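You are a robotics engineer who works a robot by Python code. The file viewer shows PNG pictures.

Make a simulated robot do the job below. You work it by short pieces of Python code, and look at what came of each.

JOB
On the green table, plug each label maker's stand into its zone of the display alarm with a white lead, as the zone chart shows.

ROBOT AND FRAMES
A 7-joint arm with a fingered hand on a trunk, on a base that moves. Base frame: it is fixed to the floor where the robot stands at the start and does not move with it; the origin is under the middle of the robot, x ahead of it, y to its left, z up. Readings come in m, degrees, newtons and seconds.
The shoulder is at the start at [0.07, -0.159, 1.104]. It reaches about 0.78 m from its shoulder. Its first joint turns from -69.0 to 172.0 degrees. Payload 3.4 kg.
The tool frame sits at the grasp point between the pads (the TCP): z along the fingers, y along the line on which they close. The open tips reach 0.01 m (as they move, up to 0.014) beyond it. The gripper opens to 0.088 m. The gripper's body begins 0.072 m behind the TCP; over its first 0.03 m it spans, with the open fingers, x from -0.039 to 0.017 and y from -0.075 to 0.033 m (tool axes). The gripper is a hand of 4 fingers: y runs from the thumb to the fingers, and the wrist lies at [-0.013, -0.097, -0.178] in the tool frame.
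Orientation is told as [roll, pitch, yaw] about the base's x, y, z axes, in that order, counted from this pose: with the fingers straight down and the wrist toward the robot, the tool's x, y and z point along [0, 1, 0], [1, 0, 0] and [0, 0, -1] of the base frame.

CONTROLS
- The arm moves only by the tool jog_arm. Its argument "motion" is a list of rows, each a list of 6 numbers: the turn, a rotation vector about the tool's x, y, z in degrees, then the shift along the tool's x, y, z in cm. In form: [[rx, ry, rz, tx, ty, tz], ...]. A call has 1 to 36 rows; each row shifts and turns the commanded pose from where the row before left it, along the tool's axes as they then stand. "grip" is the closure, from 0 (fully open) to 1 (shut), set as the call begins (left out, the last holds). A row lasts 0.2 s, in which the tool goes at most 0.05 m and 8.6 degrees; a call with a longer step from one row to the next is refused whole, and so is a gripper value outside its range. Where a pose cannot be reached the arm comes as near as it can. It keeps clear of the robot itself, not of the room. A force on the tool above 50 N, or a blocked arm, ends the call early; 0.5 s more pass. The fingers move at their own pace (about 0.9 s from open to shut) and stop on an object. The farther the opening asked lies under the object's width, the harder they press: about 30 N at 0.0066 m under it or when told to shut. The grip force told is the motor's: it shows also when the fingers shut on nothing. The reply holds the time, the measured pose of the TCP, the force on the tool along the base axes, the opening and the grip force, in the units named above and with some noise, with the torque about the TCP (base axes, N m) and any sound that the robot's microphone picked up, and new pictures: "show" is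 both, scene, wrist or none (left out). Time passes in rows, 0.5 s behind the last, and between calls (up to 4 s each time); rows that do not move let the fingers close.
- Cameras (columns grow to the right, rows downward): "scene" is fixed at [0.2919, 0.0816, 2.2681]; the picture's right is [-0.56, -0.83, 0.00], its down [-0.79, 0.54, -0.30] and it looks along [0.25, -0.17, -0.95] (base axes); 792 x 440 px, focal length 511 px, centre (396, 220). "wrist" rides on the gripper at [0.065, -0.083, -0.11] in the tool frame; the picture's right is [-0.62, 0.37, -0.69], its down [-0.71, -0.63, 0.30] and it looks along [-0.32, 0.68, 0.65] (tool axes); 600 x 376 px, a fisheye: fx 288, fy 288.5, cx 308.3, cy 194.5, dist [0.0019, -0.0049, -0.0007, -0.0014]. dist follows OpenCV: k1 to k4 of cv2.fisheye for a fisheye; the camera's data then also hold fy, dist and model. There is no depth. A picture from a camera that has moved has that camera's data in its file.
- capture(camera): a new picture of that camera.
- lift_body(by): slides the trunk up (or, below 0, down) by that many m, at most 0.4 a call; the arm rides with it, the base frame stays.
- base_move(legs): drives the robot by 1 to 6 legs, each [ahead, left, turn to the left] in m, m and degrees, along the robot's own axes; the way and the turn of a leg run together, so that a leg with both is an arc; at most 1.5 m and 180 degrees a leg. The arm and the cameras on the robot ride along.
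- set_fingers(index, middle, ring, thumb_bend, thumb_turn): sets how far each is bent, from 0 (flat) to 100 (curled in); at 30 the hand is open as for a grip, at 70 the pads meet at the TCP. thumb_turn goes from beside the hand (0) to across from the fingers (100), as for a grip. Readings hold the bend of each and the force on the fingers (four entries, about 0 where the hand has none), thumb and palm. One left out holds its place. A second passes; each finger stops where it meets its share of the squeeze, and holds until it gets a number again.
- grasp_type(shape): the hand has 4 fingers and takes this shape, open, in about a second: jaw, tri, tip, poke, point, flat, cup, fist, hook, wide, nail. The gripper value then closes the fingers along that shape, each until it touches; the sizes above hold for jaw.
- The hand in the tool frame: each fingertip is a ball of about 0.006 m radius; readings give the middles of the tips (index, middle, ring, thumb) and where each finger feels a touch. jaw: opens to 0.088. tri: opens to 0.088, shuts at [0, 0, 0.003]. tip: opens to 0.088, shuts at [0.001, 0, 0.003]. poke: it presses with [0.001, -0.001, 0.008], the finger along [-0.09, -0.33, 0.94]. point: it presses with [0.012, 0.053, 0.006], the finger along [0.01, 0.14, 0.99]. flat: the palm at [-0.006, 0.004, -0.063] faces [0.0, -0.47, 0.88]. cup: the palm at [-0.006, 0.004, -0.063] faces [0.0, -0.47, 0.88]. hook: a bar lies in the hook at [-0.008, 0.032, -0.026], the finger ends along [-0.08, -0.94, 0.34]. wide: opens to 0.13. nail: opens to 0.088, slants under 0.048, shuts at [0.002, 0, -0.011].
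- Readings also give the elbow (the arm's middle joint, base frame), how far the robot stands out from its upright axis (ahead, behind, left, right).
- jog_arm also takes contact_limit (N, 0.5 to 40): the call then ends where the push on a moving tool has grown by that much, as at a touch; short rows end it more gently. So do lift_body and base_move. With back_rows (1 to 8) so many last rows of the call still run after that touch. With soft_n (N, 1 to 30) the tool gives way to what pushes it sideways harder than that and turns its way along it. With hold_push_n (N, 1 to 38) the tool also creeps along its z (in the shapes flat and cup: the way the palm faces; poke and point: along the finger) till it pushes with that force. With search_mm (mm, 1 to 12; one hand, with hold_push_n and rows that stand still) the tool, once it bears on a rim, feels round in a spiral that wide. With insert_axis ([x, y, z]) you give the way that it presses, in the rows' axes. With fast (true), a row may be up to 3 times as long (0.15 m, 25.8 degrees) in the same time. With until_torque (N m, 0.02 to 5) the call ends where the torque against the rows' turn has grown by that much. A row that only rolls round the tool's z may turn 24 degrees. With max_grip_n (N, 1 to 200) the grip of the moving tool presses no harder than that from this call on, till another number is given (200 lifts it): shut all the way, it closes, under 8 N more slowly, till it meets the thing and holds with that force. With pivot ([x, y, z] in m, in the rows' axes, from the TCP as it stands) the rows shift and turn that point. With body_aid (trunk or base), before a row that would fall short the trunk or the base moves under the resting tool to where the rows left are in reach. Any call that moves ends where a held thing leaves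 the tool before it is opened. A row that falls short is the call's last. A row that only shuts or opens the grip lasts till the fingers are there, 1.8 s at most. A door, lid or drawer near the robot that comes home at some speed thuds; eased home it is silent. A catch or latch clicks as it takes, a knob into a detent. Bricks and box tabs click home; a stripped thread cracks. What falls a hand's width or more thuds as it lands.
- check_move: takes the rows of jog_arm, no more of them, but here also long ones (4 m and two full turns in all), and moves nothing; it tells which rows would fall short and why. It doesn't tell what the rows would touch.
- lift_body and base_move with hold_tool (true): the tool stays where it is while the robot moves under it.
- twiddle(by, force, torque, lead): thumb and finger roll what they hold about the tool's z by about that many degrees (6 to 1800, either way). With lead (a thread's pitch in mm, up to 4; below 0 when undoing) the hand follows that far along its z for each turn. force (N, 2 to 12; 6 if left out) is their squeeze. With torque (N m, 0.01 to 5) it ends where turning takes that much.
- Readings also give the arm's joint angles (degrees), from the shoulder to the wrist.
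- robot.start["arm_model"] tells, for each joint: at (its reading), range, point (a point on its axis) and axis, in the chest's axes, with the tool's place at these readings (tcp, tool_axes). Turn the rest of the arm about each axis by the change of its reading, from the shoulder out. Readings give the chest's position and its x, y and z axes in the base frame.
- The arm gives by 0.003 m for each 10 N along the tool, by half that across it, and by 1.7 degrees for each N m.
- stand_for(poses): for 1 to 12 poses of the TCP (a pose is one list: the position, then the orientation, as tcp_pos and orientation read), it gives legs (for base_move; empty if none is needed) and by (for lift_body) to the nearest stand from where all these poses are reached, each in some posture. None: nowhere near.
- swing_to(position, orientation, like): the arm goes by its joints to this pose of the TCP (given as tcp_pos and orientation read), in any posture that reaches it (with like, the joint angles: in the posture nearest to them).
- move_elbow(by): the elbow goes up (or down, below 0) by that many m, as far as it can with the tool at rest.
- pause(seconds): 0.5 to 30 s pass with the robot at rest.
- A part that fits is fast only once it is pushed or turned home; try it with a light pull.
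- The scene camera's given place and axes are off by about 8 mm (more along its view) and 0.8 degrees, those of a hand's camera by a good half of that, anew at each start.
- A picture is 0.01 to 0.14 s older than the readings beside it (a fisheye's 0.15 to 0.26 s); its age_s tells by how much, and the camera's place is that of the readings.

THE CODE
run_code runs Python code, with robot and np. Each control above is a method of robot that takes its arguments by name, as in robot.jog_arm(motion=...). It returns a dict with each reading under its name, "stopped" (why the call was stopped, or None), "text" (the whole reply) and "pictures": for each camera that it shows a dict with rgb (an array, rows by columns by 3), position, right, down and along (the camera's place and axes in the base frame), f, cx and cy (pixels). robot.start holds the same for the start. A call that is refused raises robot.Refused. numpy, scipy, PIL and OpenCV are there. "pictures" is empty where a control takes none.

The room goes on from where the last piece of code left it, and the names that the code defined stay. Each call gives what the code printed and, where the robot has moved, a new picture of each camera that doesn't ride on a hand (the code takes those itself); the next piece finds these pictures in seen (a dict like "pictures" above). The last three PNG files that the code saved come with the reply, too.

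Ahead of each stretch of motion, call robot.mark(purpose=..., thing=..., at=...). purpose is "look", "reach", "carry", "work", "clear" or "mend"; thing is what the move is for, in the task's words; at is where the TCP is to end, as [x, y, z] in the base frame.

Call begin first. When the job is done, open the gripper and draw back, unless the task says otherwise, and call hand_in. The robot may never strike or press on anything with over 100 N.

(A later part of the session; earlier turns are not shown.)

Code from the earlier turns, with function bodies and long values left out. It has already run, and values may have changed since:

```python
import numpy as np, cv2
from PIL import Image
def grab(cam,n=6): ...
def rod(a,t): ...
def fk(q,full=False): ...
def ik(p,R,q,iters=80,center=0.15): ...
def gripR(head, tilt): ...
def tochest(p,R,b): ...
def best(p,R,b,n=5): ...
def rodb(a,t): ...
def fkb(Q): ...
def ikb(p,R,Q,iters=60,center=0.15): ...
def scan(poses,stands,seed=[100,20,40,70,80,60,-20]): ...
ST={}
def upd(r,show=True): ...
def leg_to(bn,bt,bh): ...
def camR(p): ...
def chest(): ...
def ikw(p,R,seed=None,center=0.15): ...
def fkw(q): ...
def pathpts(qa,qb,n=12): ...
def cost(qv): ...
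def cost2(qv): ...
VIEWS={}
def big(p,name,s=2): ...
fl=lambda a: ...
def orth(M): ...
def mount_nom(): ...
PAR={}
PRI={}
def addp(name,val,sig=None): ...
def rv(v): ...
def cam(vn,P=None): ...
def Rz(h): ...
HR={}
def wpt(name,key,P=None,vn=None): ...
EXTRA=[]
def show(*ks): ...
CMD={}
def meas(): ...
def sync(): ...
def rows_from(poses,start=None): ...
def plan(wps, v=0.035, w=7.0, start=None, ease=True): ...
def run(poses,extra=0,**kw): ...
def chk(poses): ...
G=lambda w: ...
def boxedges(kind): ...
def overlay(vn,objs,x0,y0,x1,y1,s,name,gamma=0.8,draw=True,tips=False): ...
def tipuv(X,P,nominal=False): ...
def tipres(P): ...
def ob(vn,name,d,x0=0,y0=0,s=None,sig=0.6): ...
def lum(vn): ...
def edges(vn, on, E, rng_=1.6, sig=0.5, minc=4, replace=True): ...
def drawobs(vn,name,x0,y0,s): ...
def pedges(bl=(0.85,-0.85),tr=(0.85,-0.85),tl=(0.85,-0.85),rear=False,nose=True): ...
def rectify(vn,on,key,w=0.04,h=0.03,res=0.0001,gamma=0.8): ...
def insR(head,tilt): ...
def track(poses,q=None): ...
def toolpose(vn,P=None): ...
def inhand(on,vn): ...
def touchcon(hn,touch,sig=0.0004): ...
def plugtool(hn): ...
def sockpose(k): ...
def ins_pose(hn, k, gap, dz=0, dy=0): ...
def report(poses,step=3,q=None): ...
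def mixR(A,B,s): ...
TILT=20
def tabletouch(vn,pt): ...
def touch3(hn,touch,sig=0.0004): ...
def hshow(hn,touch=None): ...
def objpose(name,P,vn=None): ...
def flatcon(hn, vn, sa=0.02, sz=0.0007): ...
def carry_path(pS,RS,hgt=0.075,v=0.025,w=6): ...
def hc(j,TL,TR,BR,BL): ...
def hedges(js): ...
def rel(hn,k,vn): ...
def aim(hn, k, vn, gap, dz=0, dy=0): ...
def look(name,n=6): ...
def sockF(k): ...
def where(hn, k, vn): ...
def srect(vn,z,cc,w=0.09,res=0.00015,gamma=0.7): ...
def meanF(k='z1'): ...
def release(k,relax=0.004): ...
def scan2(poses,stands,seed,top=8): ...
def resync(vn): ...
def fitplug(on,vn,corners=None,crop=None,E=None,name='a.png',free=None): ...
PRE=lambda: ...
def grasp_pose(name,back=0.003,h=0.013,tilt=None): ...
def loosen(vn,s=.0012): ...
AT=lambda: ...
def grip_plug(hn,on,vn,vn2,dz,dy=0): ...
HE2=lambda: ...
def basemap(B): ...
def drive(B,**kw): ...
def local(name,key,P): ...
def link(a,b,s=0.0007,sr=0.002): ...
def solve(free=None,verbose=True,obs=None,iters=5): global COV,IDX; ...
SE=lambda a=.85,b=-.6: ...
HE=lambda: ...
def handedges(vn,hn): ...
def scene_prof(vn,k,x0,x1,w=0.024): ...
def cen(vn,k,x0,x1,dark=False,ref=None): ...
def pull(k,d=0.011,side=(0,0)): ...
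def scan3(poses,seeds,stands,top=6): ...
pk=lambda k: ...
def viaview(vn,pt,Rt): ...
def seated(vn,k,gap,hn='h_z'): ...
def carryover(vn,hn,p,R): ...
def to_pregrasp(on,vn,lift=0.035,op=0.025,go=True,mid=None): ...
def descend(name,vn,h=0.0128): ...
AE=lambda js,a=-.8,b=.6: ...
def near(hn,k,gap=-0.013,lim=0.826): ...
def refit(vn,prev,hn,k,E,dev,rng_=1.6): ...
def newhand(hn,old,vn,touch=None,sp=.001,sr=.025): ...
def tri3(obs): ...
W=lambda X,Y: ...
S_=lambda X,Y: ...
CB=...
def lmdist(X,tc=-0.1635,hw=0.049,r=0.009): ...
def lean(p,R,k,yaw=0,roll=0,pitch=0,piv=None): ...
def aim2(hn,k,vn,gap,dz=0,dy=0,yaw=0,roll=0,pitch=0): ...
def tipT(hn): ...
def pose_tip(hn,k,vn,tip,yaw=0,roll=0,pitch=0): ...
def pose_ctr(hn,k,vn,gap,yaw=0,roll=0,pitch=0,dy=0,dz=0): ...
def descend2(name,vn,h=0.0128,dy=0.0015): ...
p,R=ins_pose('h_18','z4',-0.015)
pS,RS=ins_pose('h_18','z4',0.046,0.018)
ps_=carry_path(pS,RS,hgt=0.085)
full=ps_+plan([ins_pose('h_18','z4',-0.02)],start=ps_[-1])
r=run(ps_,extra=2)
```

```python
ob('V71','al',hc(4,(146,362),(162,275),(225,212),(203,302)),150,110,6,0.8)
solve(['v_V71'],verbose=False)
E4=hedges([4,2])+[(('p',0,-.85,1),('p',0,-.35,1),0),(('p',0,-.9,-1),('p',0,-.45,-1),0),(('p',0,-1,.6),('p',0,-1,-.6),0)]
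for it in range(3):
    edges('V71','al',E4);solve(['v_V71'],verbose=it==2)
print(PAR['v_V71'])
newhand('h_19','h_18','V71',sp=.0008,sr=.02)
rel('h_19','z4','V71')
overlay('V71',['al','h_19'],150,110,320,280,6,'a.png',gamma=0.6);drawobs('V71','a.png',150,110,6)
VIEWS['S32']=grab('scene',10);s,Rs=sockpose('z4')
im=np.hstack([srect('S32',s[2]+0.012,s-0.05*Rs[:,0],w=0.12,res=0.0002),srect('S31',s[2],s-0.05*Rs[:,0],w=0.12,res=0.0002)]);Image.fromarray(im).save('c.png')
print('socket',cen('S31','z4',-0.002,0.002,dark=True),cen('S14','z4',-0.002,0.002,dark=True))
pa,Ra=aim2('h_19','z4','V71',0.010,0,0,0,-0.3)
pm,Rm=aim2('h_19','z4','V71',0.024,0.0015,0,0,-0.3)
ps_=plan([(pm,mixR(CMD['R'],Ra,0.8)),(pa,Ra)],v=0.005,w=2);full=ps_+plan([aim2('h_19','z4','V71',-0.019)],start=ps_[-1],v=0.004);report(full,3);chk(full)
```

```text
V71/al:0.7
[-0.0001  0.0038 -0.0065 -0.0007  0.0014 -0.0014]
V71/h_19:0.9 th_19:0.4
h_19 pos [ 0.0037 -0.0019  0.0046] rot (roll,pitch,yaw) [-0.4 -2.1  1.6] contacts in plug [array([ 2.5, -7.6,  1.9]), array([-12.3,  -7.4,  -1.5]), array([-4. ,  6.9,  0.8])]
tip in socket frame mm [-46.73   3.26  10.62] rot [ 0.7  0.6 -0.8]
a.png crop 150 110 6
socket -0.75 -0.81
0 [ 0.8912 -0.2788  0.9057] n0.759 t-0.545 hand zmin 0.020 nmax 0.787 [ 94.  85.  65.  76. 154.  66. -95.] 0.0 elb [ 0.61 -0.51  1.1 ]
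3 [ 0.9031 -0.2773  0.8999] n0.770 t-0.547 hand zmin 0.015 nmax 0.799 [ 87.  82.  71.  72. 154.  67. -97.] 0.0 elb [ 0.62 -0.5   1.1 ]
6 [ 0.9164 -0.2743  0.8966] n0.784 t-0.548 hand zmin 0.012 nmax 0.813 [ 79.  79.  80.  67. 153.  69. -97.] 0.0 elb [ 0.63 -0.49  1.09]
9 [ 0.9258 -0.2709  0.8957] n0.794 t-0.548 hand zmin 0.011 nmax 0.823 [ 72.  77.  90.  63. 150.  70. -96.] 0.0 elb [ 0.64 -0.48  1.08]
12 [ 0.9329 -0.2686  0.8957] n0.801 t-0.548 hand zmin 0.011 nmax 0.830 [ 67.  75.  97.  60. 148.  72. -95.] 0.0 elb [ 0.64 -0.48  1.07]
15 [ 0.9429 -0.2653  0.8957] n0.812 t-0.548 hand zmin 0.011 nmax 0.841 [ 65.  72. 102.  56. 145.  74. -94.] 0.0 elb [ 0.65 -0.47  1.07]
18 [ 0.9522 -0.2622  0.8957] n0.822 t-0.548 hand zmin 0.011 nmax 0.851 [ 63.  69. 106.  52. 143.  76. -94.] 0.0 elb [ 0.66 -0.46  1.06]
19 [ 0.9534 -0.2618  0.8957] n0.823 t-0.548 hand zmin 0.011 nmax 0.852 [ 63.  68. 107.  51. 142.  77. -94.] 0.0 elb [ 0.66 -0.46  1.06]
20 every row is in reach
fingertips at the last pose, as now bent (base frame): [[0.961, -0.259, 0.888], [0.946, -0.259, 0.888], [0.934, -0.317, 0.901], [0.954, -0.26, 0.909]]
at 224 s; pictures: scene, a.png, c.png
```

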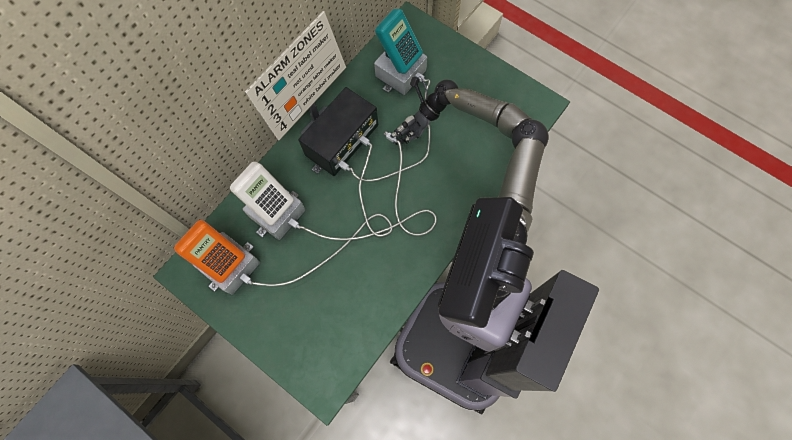

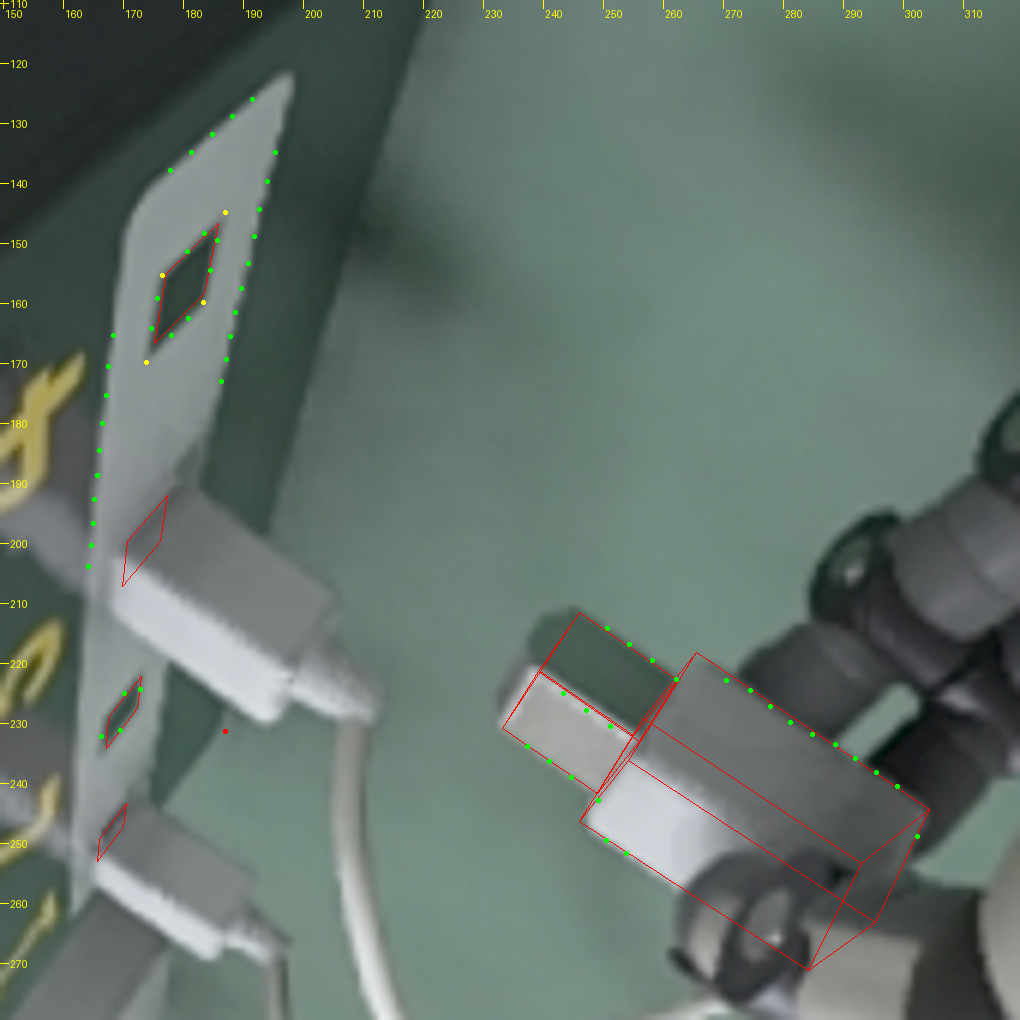

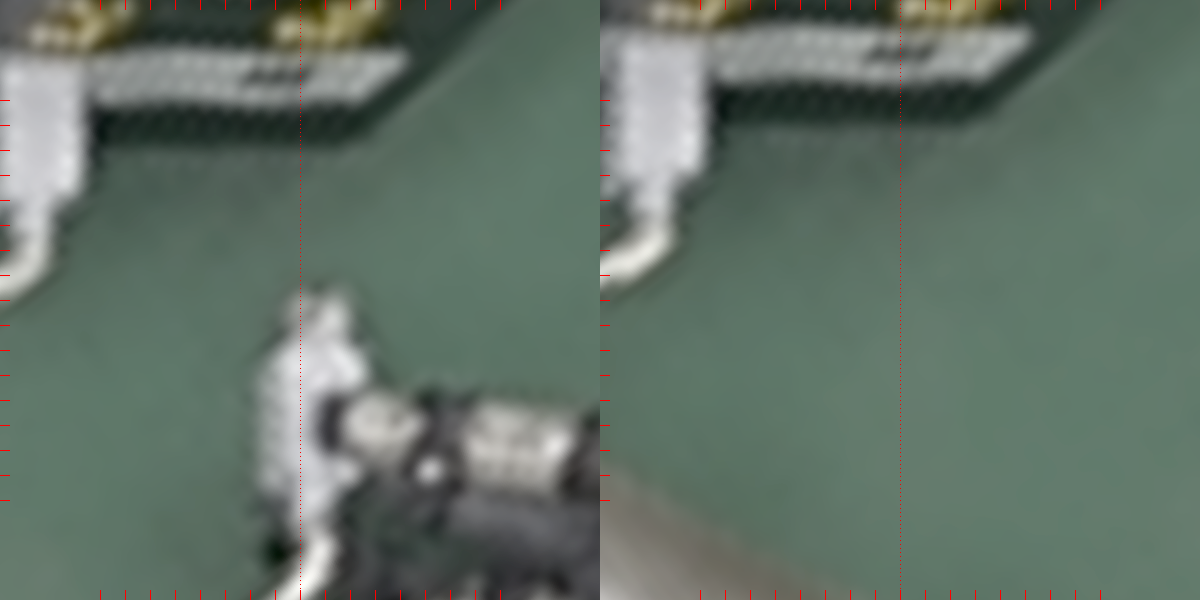

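```python
PAR['v_V71'][:3]+=Rs@[0,-0.0042,0.0025];print(PAR['v_V71']);rel('h_19','z4','V71')
pa,Ra=aim2('h_19','z4','V71',0.011,0,0,0,-0.3)
pm,Rm=aim2('h_19','z4','V71',0.024,0.0015,0,0,-0.3)
ps_=plan([(pm,mixR(CMD['R'],Ra,0.8)),(pa,Ra)],v=0.005,w=2)
r=run(ps_,extra=2,contact_limit=3);print(r['finger forces'],r['touch'])
look('V72');resync('V72')
addp('v_V72',PAR['v_V71'].copy(),[.005]*3+[.003]*3);loosen('V72',.005);link('V71','V72')
newhand('h_20','h_19','V72',sp=.001,sr=.025)
rel('h_20','z4','V72')
overlay('V72',['al','h_20'],205,170,315,280,9,'a.png',gamma=0.7)
overlay('V72',['al','h_20'],205,170,315,280,9,'b.png',gamma=0.7,draw=False)
VIEWS['S33']=grab('scene',10)
im=np.hstack([srect('S33',s[2],s-0.02*Rs[:,0]),srect('S31',s[2],s-0.02*Rs[:,0])]);Image.fromarray(im).save('c.png')
for a,b in((-0.021,-0.015),(-0.031,-0.026)): print(a,b,cen('S33','z4',a,b,ref='S31'))
```

```text
[ 0.0012 -0.0002 -0.004  -0.0007  0.0014 -0.0014]
tip in socket frame mm [-46.73  -0.94  13.12] rot [ 0.7  0.6 -0.8]
t 226.9 stop None p [0.924, -0.2674, 0.8947] o [-83.5, 88.4, -173.3] F [0.4, -0.4, -0.8] T [0.0, -0.03, -0.01] w 0.0112 gf 14.3 q [89.1, 76.4, 66.7, 64.4, 158.0, 67.8, -99.1]
    ['mean force: [0.14, 0.13, -0.1]', 'touch: [[0.0067, 0.0049, 0.0036], [-0.0068, 0.0064, 0.0031], -, [-0.0002, -0.0074, 0.0018]]', "joints allow a turn about the tool's z of: [30.0, -30.0]"]
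   err mm [ 0.4 -0.1  1.5] deg [ 0.24  0.16 -0.24]
[6.0, 6.0, 0.0, 0.0, 12.1, 0.1] [[0.0067, 0.0049, 0.0036], [-0.0068, 0.0064, 0.0031], None, [-0.0002, -0.0074, 0.0018]]
V72/h_20:1.0 th_20:1.2
h_20 pos [ 0.0036 -0.0019  0.0044] rot (roll,pitch,yaw) [ 1.  -2.1  3.7] contacts in plug [array([ 2.3, -6.9,  1.8]), array([-10.8,  -7.7,  -1.8]), array([-4. ,  5.8,  1.2])]
tip in socket frame mm [-11.36  -0.57   2.52] rot [ 1.3 -2.  -0.2]
a.png crop 205 170 9
b.png crop 205 170 9
-0.021 -0.015 (array([ 1.8, -8.4]), np.float64(-3.3))
-0.031 -0.026 (array([  6. , -11.8]), np.float64(-2.9))
at 227 s; pictures: scene, a.png, b.png, c.png
```

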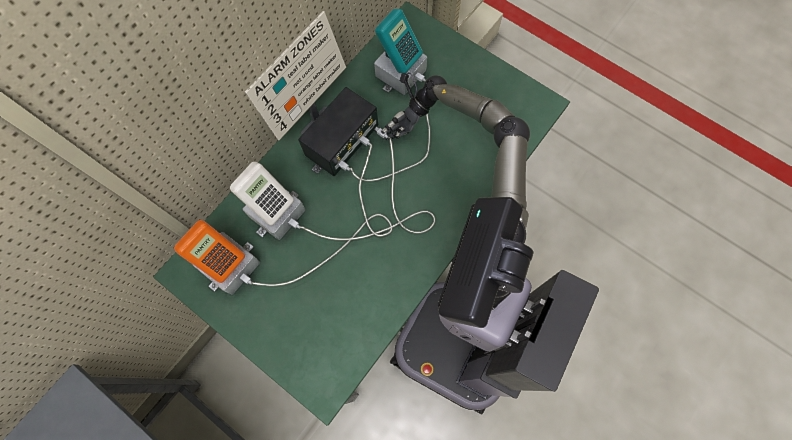

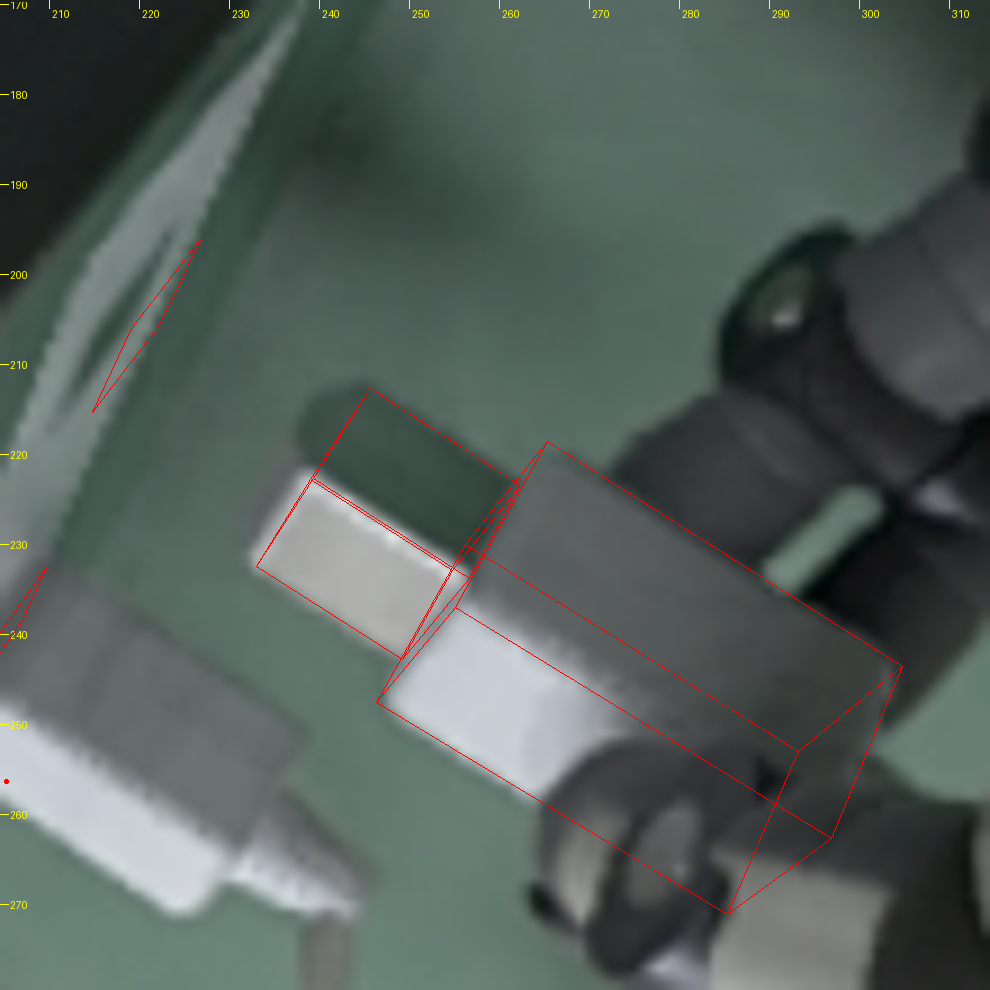

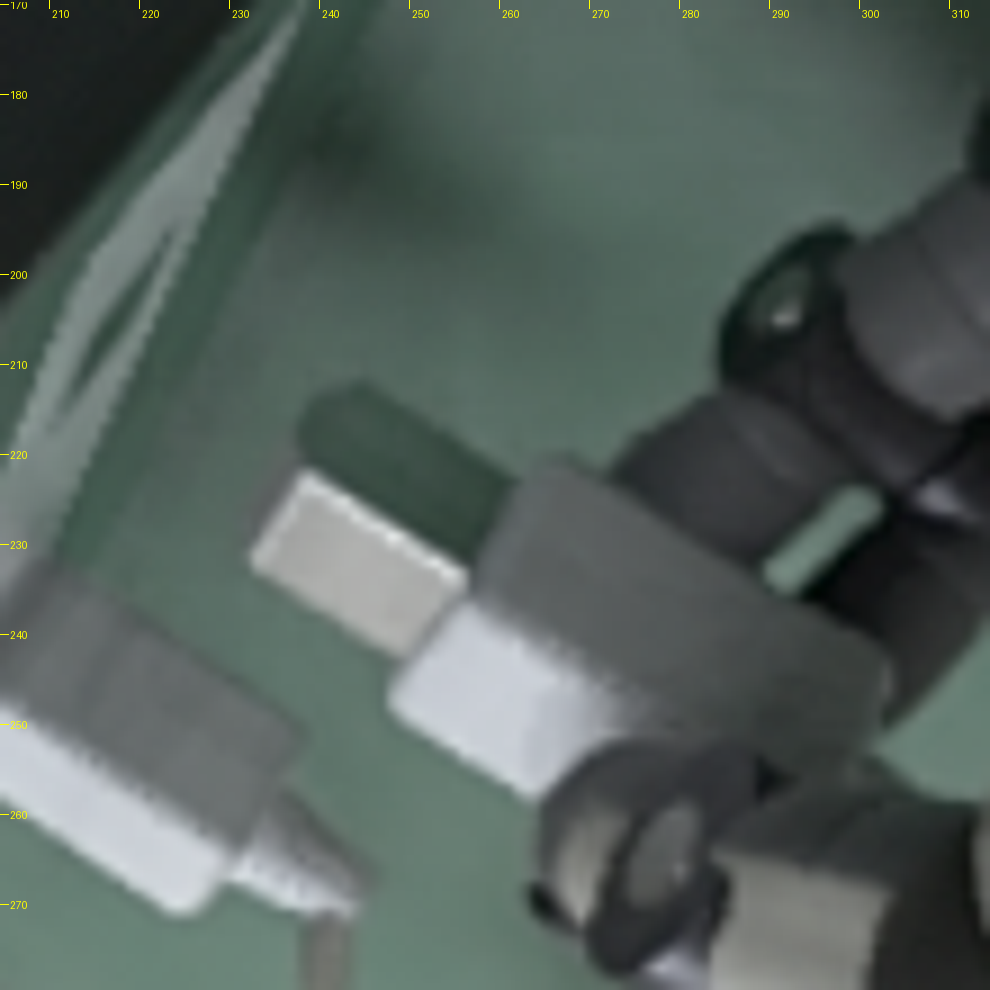

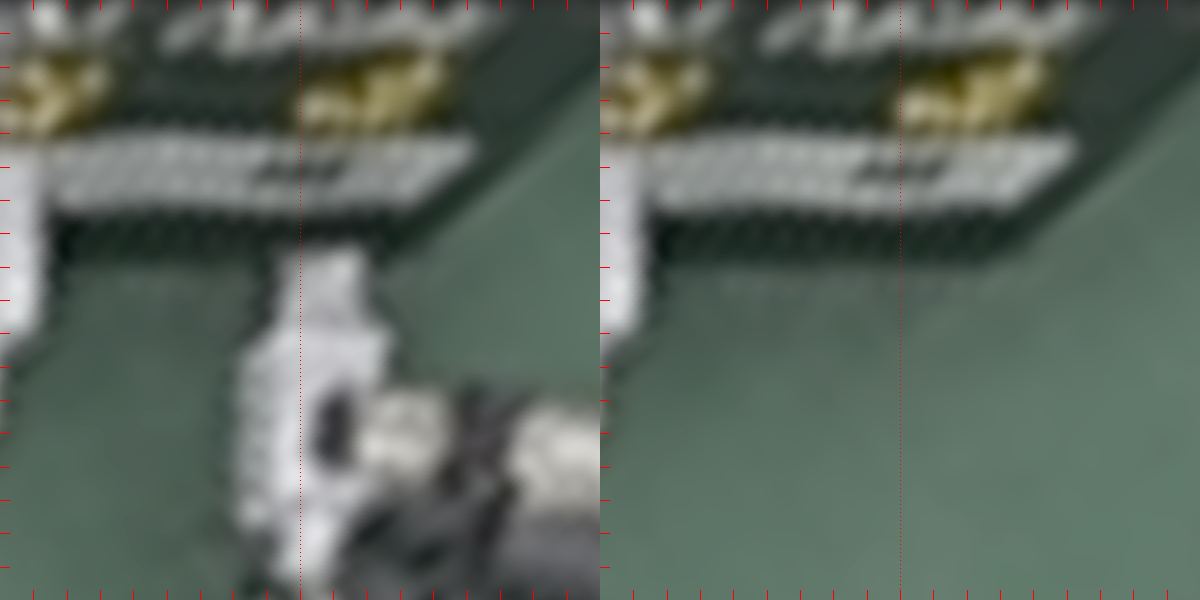

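```python
ob('V72','al',hc(4,(47,430),None,(180,213),None),205,170,9,0.4)
EXTRA[:]=[e for e in EXTRA if e[0]!='lV71V72']
PRI['v_V72']=(PAR['v_V71'].copy(),np.array([.002]*3+[.002]*3))
solve(['v_V72'],verbose=False)
for it in range(3):
    edges('V72','al',[(('p',0,-.8,1),('p',0,-.4,1),0),(('p',0,-.9,-1),('p',0,-.45,-1),0)]);solve(['v_V72'],verbose=it==2)
print(PAR['v_V72']);rel('h_20','z4','V72')
overlay('V72',['al','h_20'],205,170,275,250,12,'a.png',gamma=0.7);drawobs('V72','a.png',205,170,12)
```

```text
V72/h_20:1.0 V72/al:0.4
[-0.0007  0.0005 -0.0059 -0.0009  0.0015 -0.0014]
tip in socket frame mm [-12.97   0.63   0.63] rot [ 1.3 -2.  -0.2]
a.png crop 205 170 12
at 227 s; pictures: a.png
```

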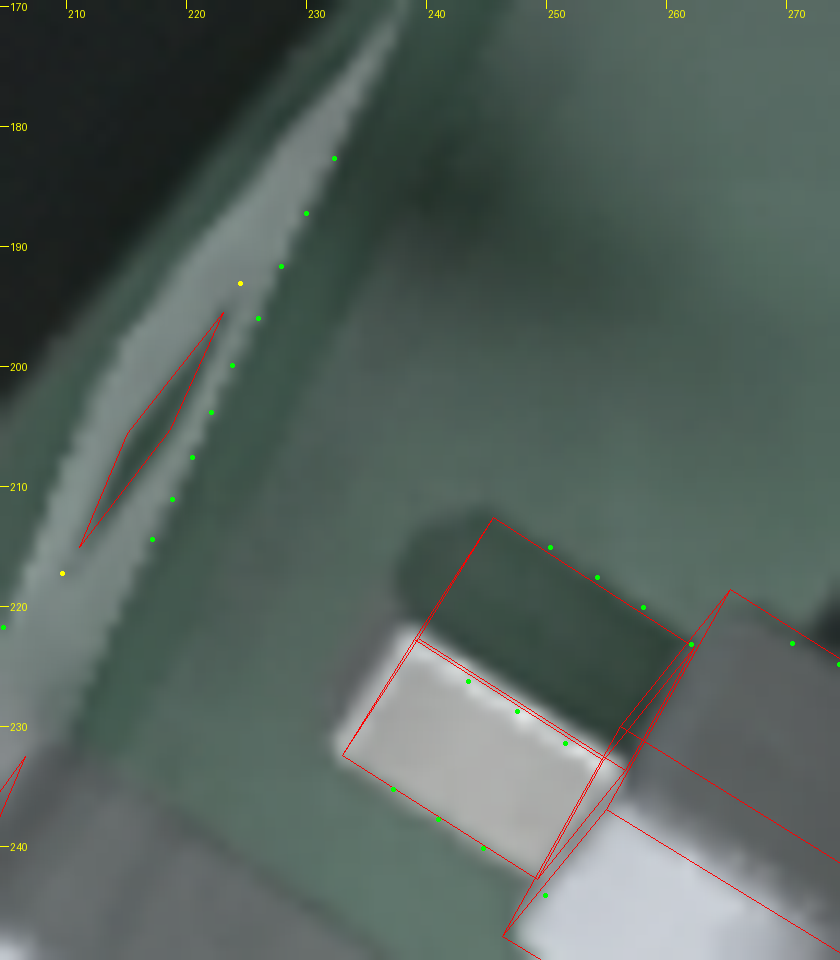

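```python
PAR['v_V72'][:3]+=Rs@[0,-0.0014,0.0009];rel('h_20','z4','V72')
p0=CMD['p'].copy();R=CMD['R']
ps_=[(p0+Rs@d,R) for d in([0.003,0.0005,-0.0009],[0.0062,0.0008,-0.0014],[0.009,0.0008,-0.0014])]
r=run(ps_,extra=2,contact_limit=3);print(r['finger forces'],r['touch'])
look('V73');resync('V73')
addp('v_V73',PAR['v_V72'].copy(),[.005]*3+[.003]*3)
newhand('h_21','h_20','V73',sp=.001,sr=.025);rel('h_21','z4','V73')
print(Rs.T@(VIEWS['V73']['tp2']-VIEWS['V72']['tp2']))
overlay('V73',['al','h_21'],205,170,315,280,9,'a.png',gamma=0.7)
overlay('V73',['al','h_21'],215,175,275,245,13,'b.png',gamma=0.7,draw=False)
VIEWS['S34']=grab('scene',10)
im=np.hstack([srect('S34',s[2],s-0.02*Rs[:,0]),srect('S16',s[2],sockpose('z3')[0]-0.02*Rs[:,0])]);Image.fromarray(im).save('c.png')
for a,b in((-0.013,-0.008),(-0.023,-0.018)): print(a,b,cen('S34','z4',a,b,ref='S31'))
```

```text
tip in socket frame mm [-12.97  -0.77   1.53] rot [ 1.3 -2.  -0.2]
t 228.1 stop None p [0.9317, -0.264, 0.8934] o [-84.4, 88.4, -174.2] F [-0.2, -0.2, -0.2] T [0.0, 0.0, -0.02] w 0.0107 gf 13.9 q [88.2, 74.0, 66.8, 61.2, 159.3, 68.5, -99.8]
    ['mean force: [0.21, 0.19, -0.35]', 'touch: [[0.0062, 0.0047, 0.003], [-0.0052, 0.0062, 0.0038], -, [0.0002, -0.0083, 0.0019]]', "joints allow a turn about the tool's z of: [30.0, -30.0]"]
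   err mm [-0.1 -0.1  0. ] deg [ 0.04  0.01 -0.07]
[5.8, 6.1, 0.1, 0.1, 11.6, 0.0] [[0.0062, 0.0047, 0.003], [-0.0052, 0.0062, 0.0038], None, [0.0002, -0.0083, 0.0019]]
V73/h_21:0.8 th_21:1.2
h_21 pos [ 0.0037 -0.0021  0.004 ] rot (roll,pitch,yaw) [ 0.9 -3.2  3.6] contacts in plug [array([ 1.6, -6.9,  1.8]), array([-9.1, -7.8, -2.2]), array([-3.6,  6.4,  0.9])]
tip in socket frame mm [-3.98 -0.06  0.97] rot [ 1.2 -2.  -1.3]
[ 0.009   0.0016 -0.0008]
a.png crop 205 170 9
b.png crop 215 175 13
-0.013 -0.008 (array([ 6.6, -7.8]), np.float64(-0.6))
-0.023 -0.018 (array([  7.4, -10. ]), np.float64(-1.3))
at 228 s; pictures: scene, a.png, b.png, c.png
```

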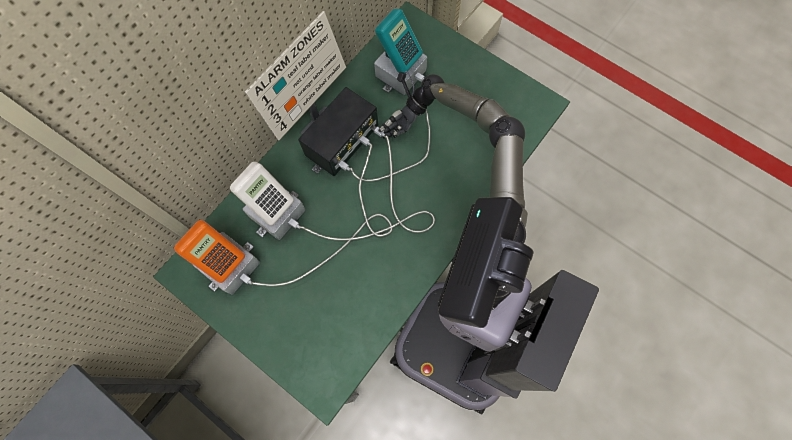

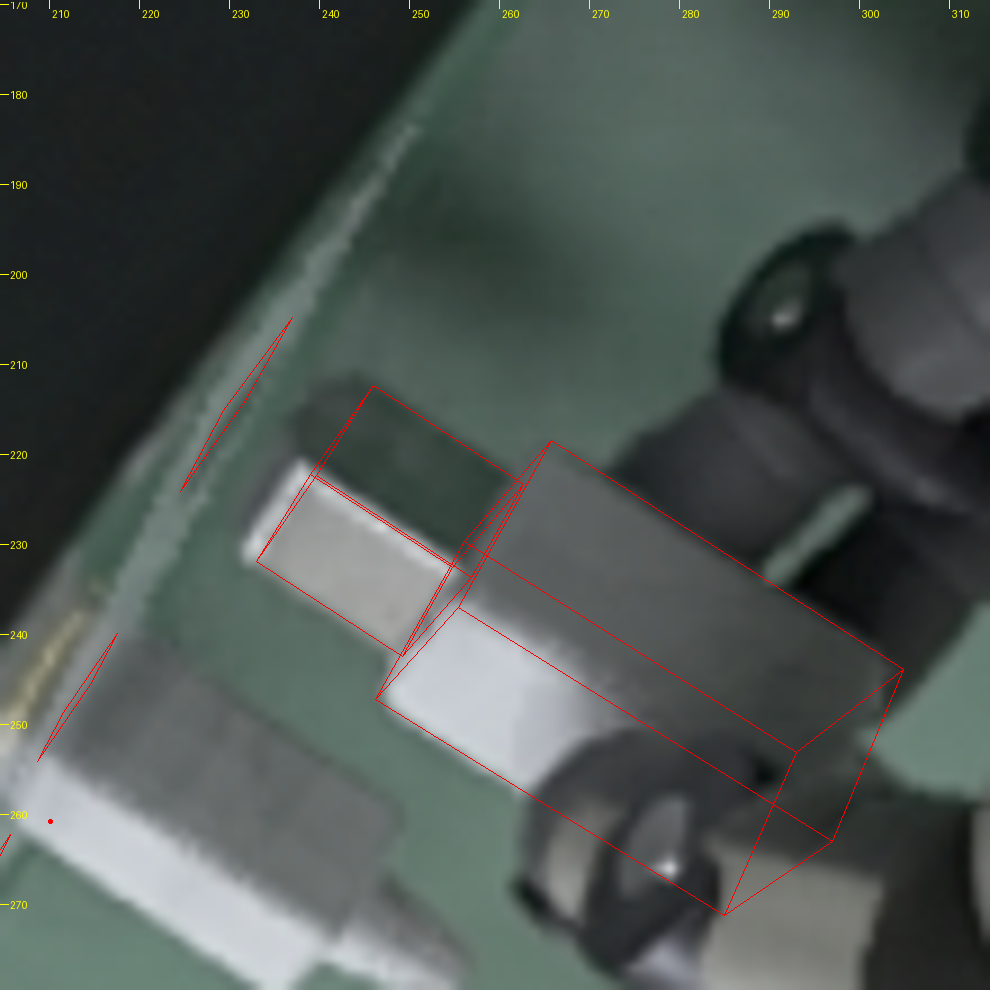

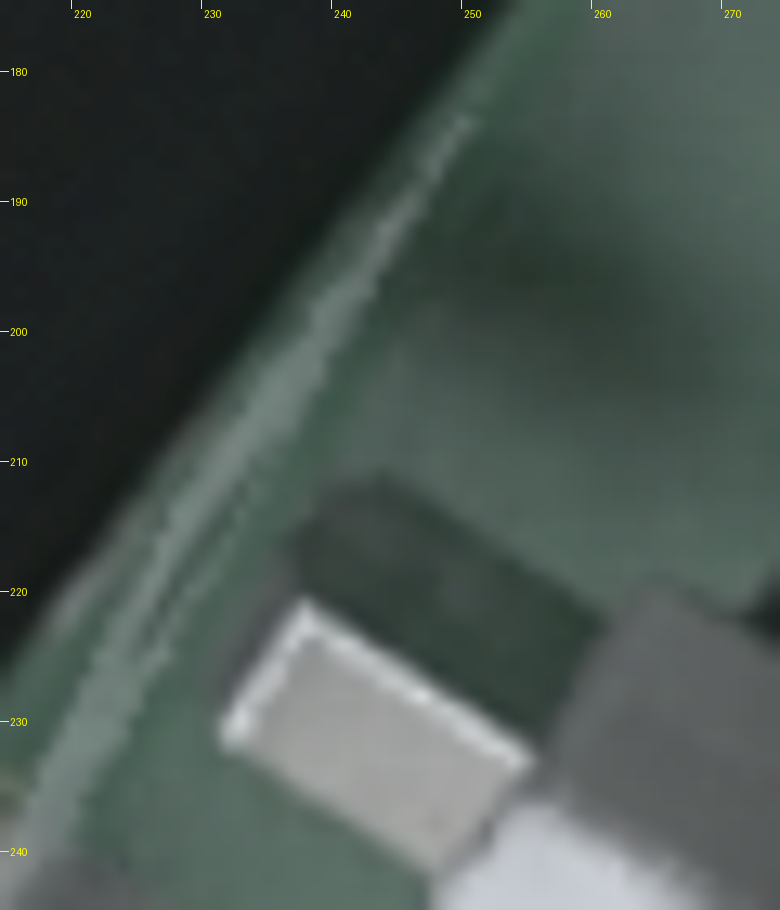

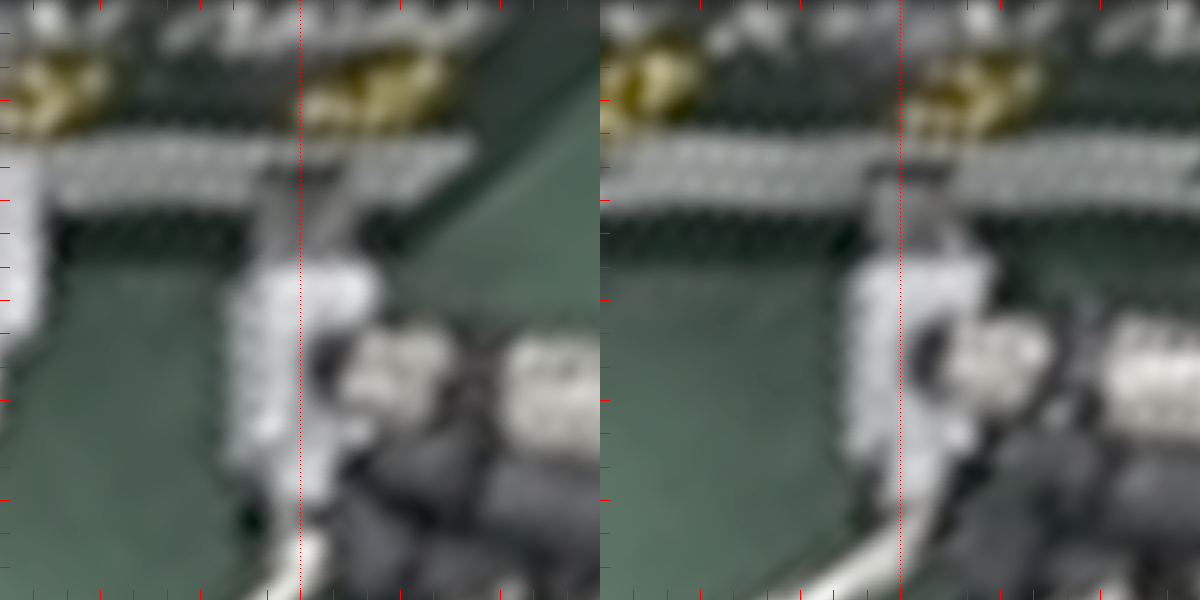

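```python
robot.mark(purpose='work',thing='push the plug into zone 4',at=fl(CMD['p']+Rs[:,0]*0.017))
p0=CMD['p'].copy();R=CMD['R']
ps_=[(p0+Rs@[0.001*i,0.0,-0.0001],R) for i in range(1,11)]
r=run(ps_,extra=1,contact_limit=5);print(r['finger forces'],r['touch'],sockF('z4'),where('h_21','z4','V73'))
look('V74');overlay('V74',[],212,185,322,285,9,'a.png',gamma=0.6,draw=False)
VIEWS['S35']=grab('scene',10)
im=np.hstack([srect('S35',s[2],s-0.02*Rs[:,0]),srect('S34',s[2],s-0.02*Rs[:,0])]);Image.fromarray(im).save('c.png')
```

```text
t 230.5 stop None p [0.9413, -0.2622, 0.8925] o [-82.8, 88.3, -172.5] F [-3.9, -2.1, 0.7] T [-0.02, 0.0, 0.0] w 0.0103 gf 18.9 q [83.8, 71.8, 72.3, 57.2, 158.1, 70.2, -99.6]
    ['touch: [[0.0058, 0.0046, 0.0031], [-0.0087, 0.0054, 0.0022], -, [-0.0008, -0.0091, 0.0016]]', "joints allow a turn about the tool's z of: [20.0, -30.0]"]
   err mm [ 0.3 -2.2 -1.4] deg [-0.07  0.14  0.1 ]
[8.9, 8.2, 0.0, 0.1, 17.6, 0.0] [[0.0058, 0.0046, 0.0031], [-0.0087, 0.0054, 0.0022], None, [-0.0008, -0.0091, 0.0016]] (array([-4.4, -0.8,  0.7]), array([-0.02,  0.01,  0.  ])) [ 5.6 -2.1 -0.6]
a.png crop 212 185 9
at 231 s; pictures: scene, a.png, c.png
```

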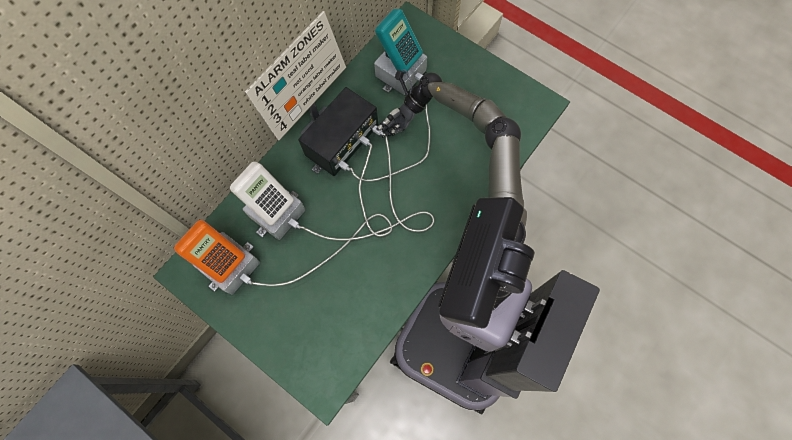

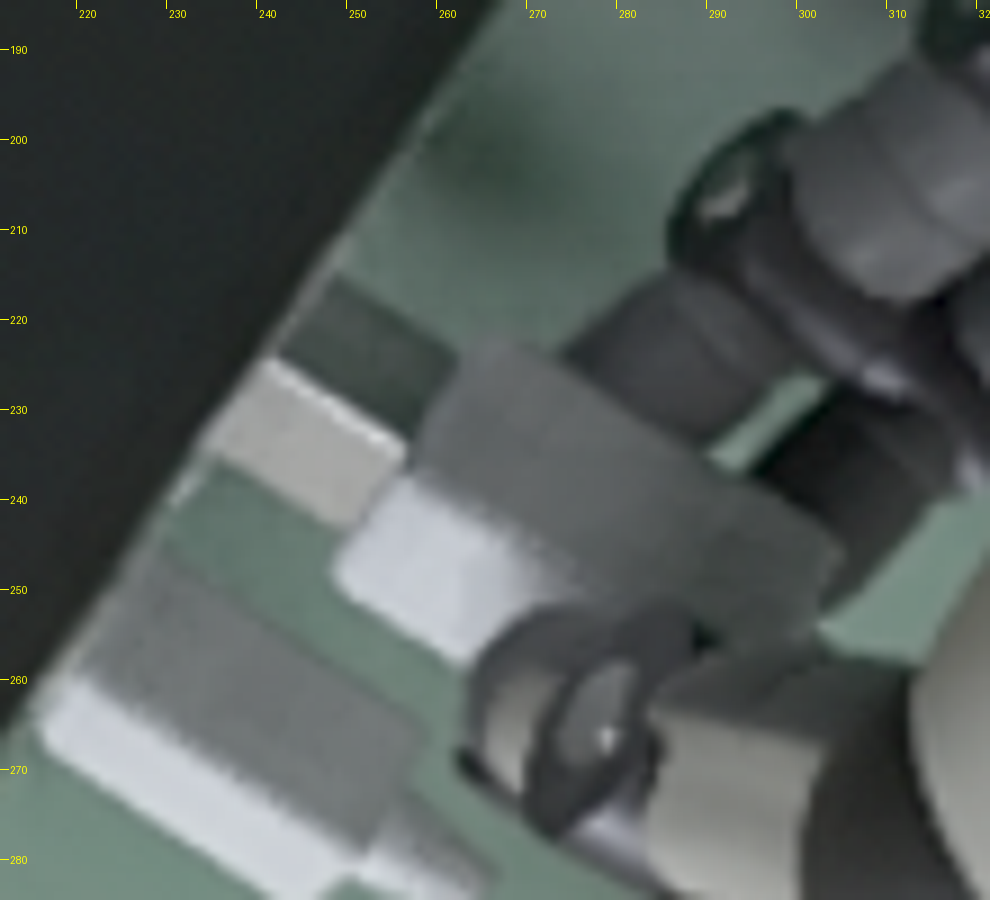

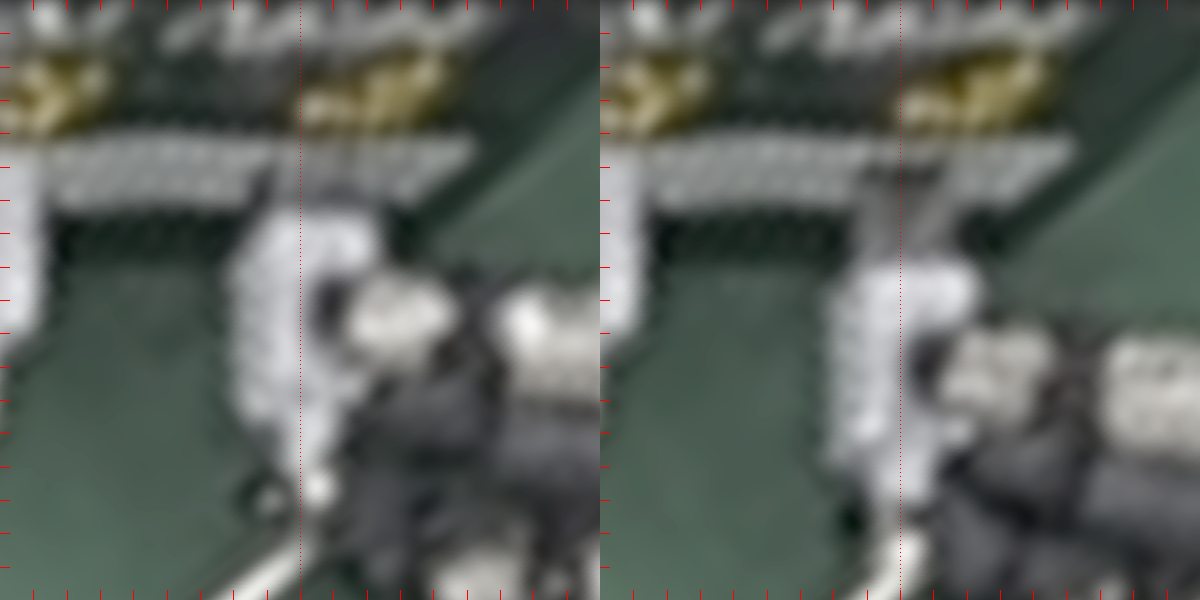

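```python
p0=CMD['p'].copy();R0=CMD['R'].copy()
ps_=[(p0+Rs@[0.001*i,0.00005*i,0.00002*i],R0) for i in range(1,15)]
t=chk(ps_)
if 'every row' in t:
    r=run(ps_,extra=3,contact_limit=14);print(r['finger forces'],r['touch'],r['fingertips'],sockF('z4'),where('h_21','z4','V73'))
    look('V75');overlay('V75',[],230,190,340,290,8,'a.png',gamma=0.6,draw=False)
    VIEWS['S36']=grab('scene',10)
    im=np.hstack([srect('S36',s[2],s-0.02*Rs[:,0]),srect('S36',s[2],sockpose('z3')[0]-0.02*Rs[:,0])]);Image.fromarray(im).save('c.png')
```

```text
14 every row is in reach
fingertips at the last pose, as now bent (base frame): [[0.961, -0.252, 0.884], [0.946, -0.253, 0.883], [0.934, -0.31, 0.897], [0.954, -0.253, 0.904]]
t 234.1 stop None p [0.9507, -0.2576, 0.8939] o [-81.0, 88.3, -170.8] F [-8.8, -4.5, 0.4] T [0.01, 0.01, 0.01] w 0.0102 gf 20.2 q [78.8, 69.0, 80.3, 52.4, 154.9, 72.8, -98.2]
    ['mean force: [-9.51, -4.73, 0.74]', 'touch: [[0.0046, 0.005, 0.0035], [-0.0086, 0.0065, 0.0023], -, [-0.0026, -0.0095, 0.003]]', "joints allow a turn about the tool's z of: [20.0, -40.0]", 'heard: snap']
   err mm [-3.4 -2.6 -0.3] deg [-0.12  0.13  0.  ]
[9.5, 8.8, 0.0, 0.0, 19.0, 0.0] [[0.0046, 0.005, 0.0035], [-0.0086, 0.0065, 0.0023], None, [-0.0026, -0.0095, 0.003]] [[0.0056, 0.0085, 0.0032], [-0.009, 0.0091, 0.0014], [-0.0212, -0.0039, -0.055], [-0.0018, -0.0118, 0.0021]] (array([-9.8, -1.5,  0.4]), array([0.01, 0.01, 0.01])) [16.  -0.8  0.8]
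a.png crop 230 190 8
at 234 s; pictures: scene, a.png, c.png
```

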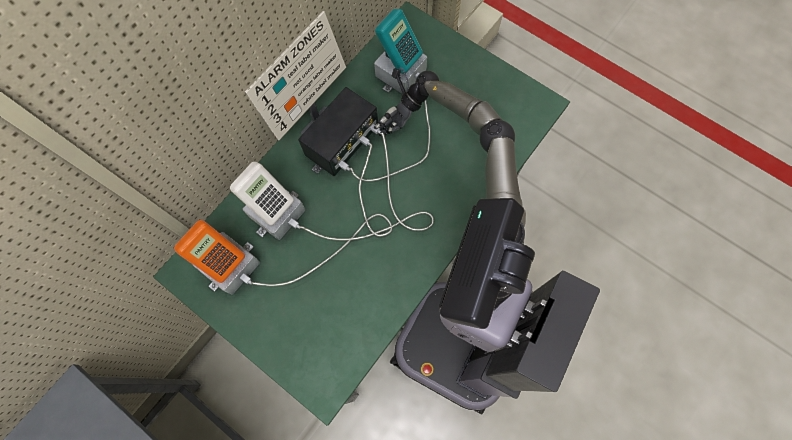

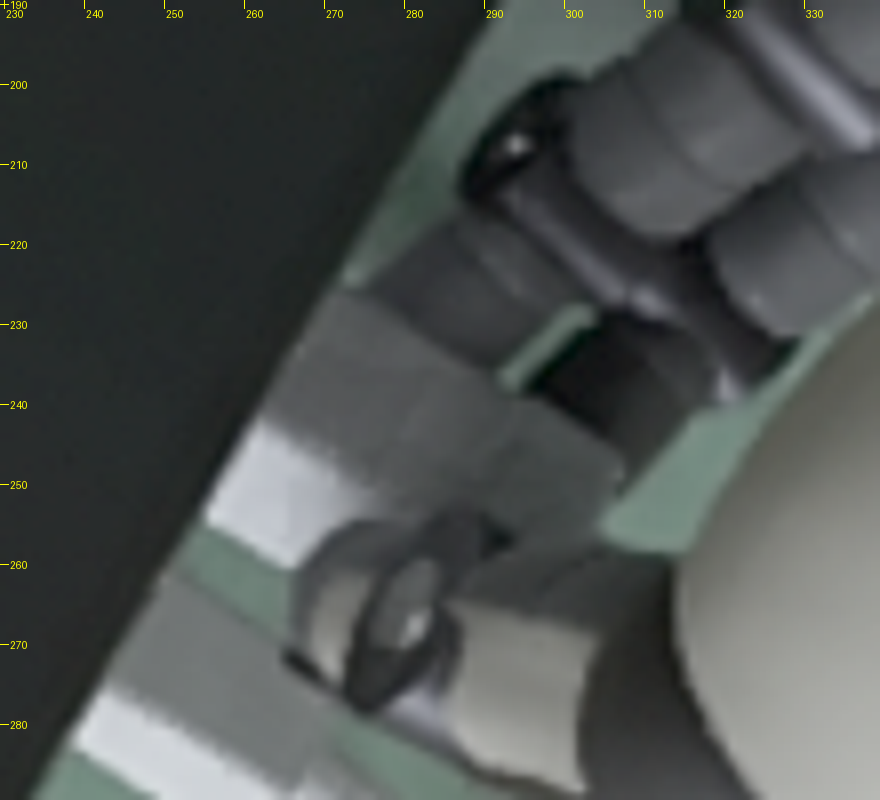

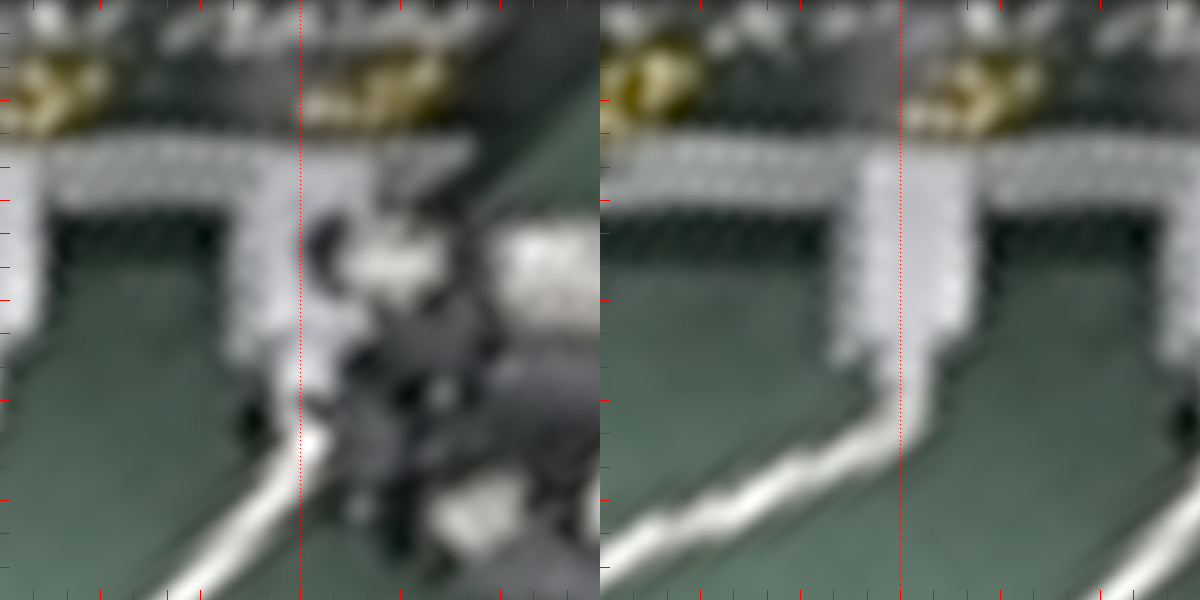

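```python
r=pull('z4',0.0095,(-0.0007,0.0));print(where('h_21','z4','V73'))
look('V76');overlay('V76',[],230,190,340,290,8,'a.png',gamma=0.6,draw=False)
VIEWS['S37']=grab('scene',10)
im=np.hstack([srect('S37',s[2],s-0.02*Rs[:,0]),srect('S36',s[2],s-0.02*Rs[:,0])]);Image.fromarray(im).save('c.png')
p0=CMD['p']+Rs[:,0]*0.0025;R0=CMD['R']
rel_=[(p0,R0)]*3+[(p0+Rs@d,lean(p0,R0,'z4',y,ro)[1]) for d,y,ro in(([-.002,-.004,0],-0.3,-0.3),([-.006,-.012,.0005],-1.5,-1),([-.012,-.019,.004],-2.5,-2.5),([-.020,-.024,.016],-3,-5),([-.032,-.026,.034],-3,-8))]
p1,R1=rel_[-1]
pe=p0+Rs@[-0.135,-0.03,0.135];Re=lean(p0,R0,'z4',0,-22)[1]
back_=plan([(pe,Re)],v=0.028,w=6,start=rel_[-1])
report(rel_+back_,2);chk(rel_+back_)
print([round(1000*lmdist(p+[0,0,-0.005]+CB@R.T,tc=-0.766)) for p,R in rel_+back_])
```

```text
t 235.8 stop None p [0.9483, -0.2589, 0.893] o [-86.7, 88.5, -176.8] F [5.0, -1.0, 2.7] T [0.08, -0.06, -0.04] w 0.01 gf 20.0 q [79.1, 71.0, 80.3, 55.7, 154.7, 71.2, -97.8]
    ['mean force: [3.99, -0.85, 2.09]', 'touch: [[0.0064, 0.0051, 0.003], [-0.0093, 0.0049, 0.0019], -, [0.0002, -0.0091, 0.002]]', "joints allow a turn about the tool's z of: [20.0, -40.0]"]
   err mm [ 3.  -0.3 -1.2] deg [ 0.06 -0.05 -0.3 ]
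[8.9, 7.9, 0.1, 0.0, 19.2, 0.0] [ 3.52 -2.06  2.09]
[13.3 -1.4 -0. ]
a.png crop 230 190 8
0 [ 0.9477 -0.2578  0.8942] n0.819 t-0.542 hand zmin 0.009 nmax 0.847 [ 75.  71.  86.  55. 152.  72. -97.] 0.0 elb [ 0.66 -0.46  1.08]
2 [ 0.9477 -0.2578  0.8942] n0.819 t-0.542 hand zmin 0.009 nmax 0.847 [ 70.  71.  94.  55. 148.  73. -95.] 0.0 elb [ 0.66 -0.46  1.07]
4 [ 0.9457 -0.2711  0.8947] n0.813 t-0.554 hand zmin 0.010 nmax 0.838 [ 66.  73.  99.  57. 146.  72. -94.] 0.0 elb [ 0.65 -0.47  1.07]
6 [ 0.9362 -0.2869  0.9102] n0.799 t-0.566 hand zmin 0.029 nmax 0.820 [ 68.  79. 100.  65. 141.  70. -89.] 0.0 elb [ 0.63 -0.49  1.08]
8 [ 0.92   -0.2946  0.9339] n0.781 t-0.569 hand zmin 0.055 nmax 0.803 [ 74.  85.  97.  74. 136.  70. -83.] 0.0 elb [ 0.61 -0.51  1.1 ]
10 [ 0.8927 -0.3048  0.9624] n0.752 t-0.570 hand zmin 0.087 nmax 0.776 [ 82.  92.  96.  84. 129.  72. -77.] 0.0 elb [ 0.58 -0.53  1.11]
12 [ 0.8616 -0.3164  0.995 ] n0.719 t-0.571 hand zmin 0.124 nmax 0.745 [ 89.  99.  96.  93. 123.  78. -71.] 0.0 elb [ 0.56 -0.54  1.11]
14 [ 0.8343 -0.3266  1.0235] n0.690 t-0.572 hand zmin 0.156 nmax 0.718 [ 96. 103.  97.  99. 119.  85. -66.] 0.0 elb [ 0.54 -0.55  1.11]
15 [ 0.8289 -0.3287  1.0292] n0.684 t-0.572 hand zmin 0.162 nmax 0.712 [ 98. 103.  97. 100. 118.  87. -65.] 0.0 elb [ 0.53 -0.55  1.11]
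16 every row is in reach
fingertips at the last pose, as now bent (base frame): [[0.836, -0.329, 1.02], [0.822, -0.33, 1.019], [0.807, -0.379, 1.049], [0.829, -0.323, 1.038]]
[27, 27, 27, 25, 24, 27, 41, 63, 71, 89, 112, 136, 160, 184, 202, 211]
at 236 s; pictures: scene, a.png, c.png
```

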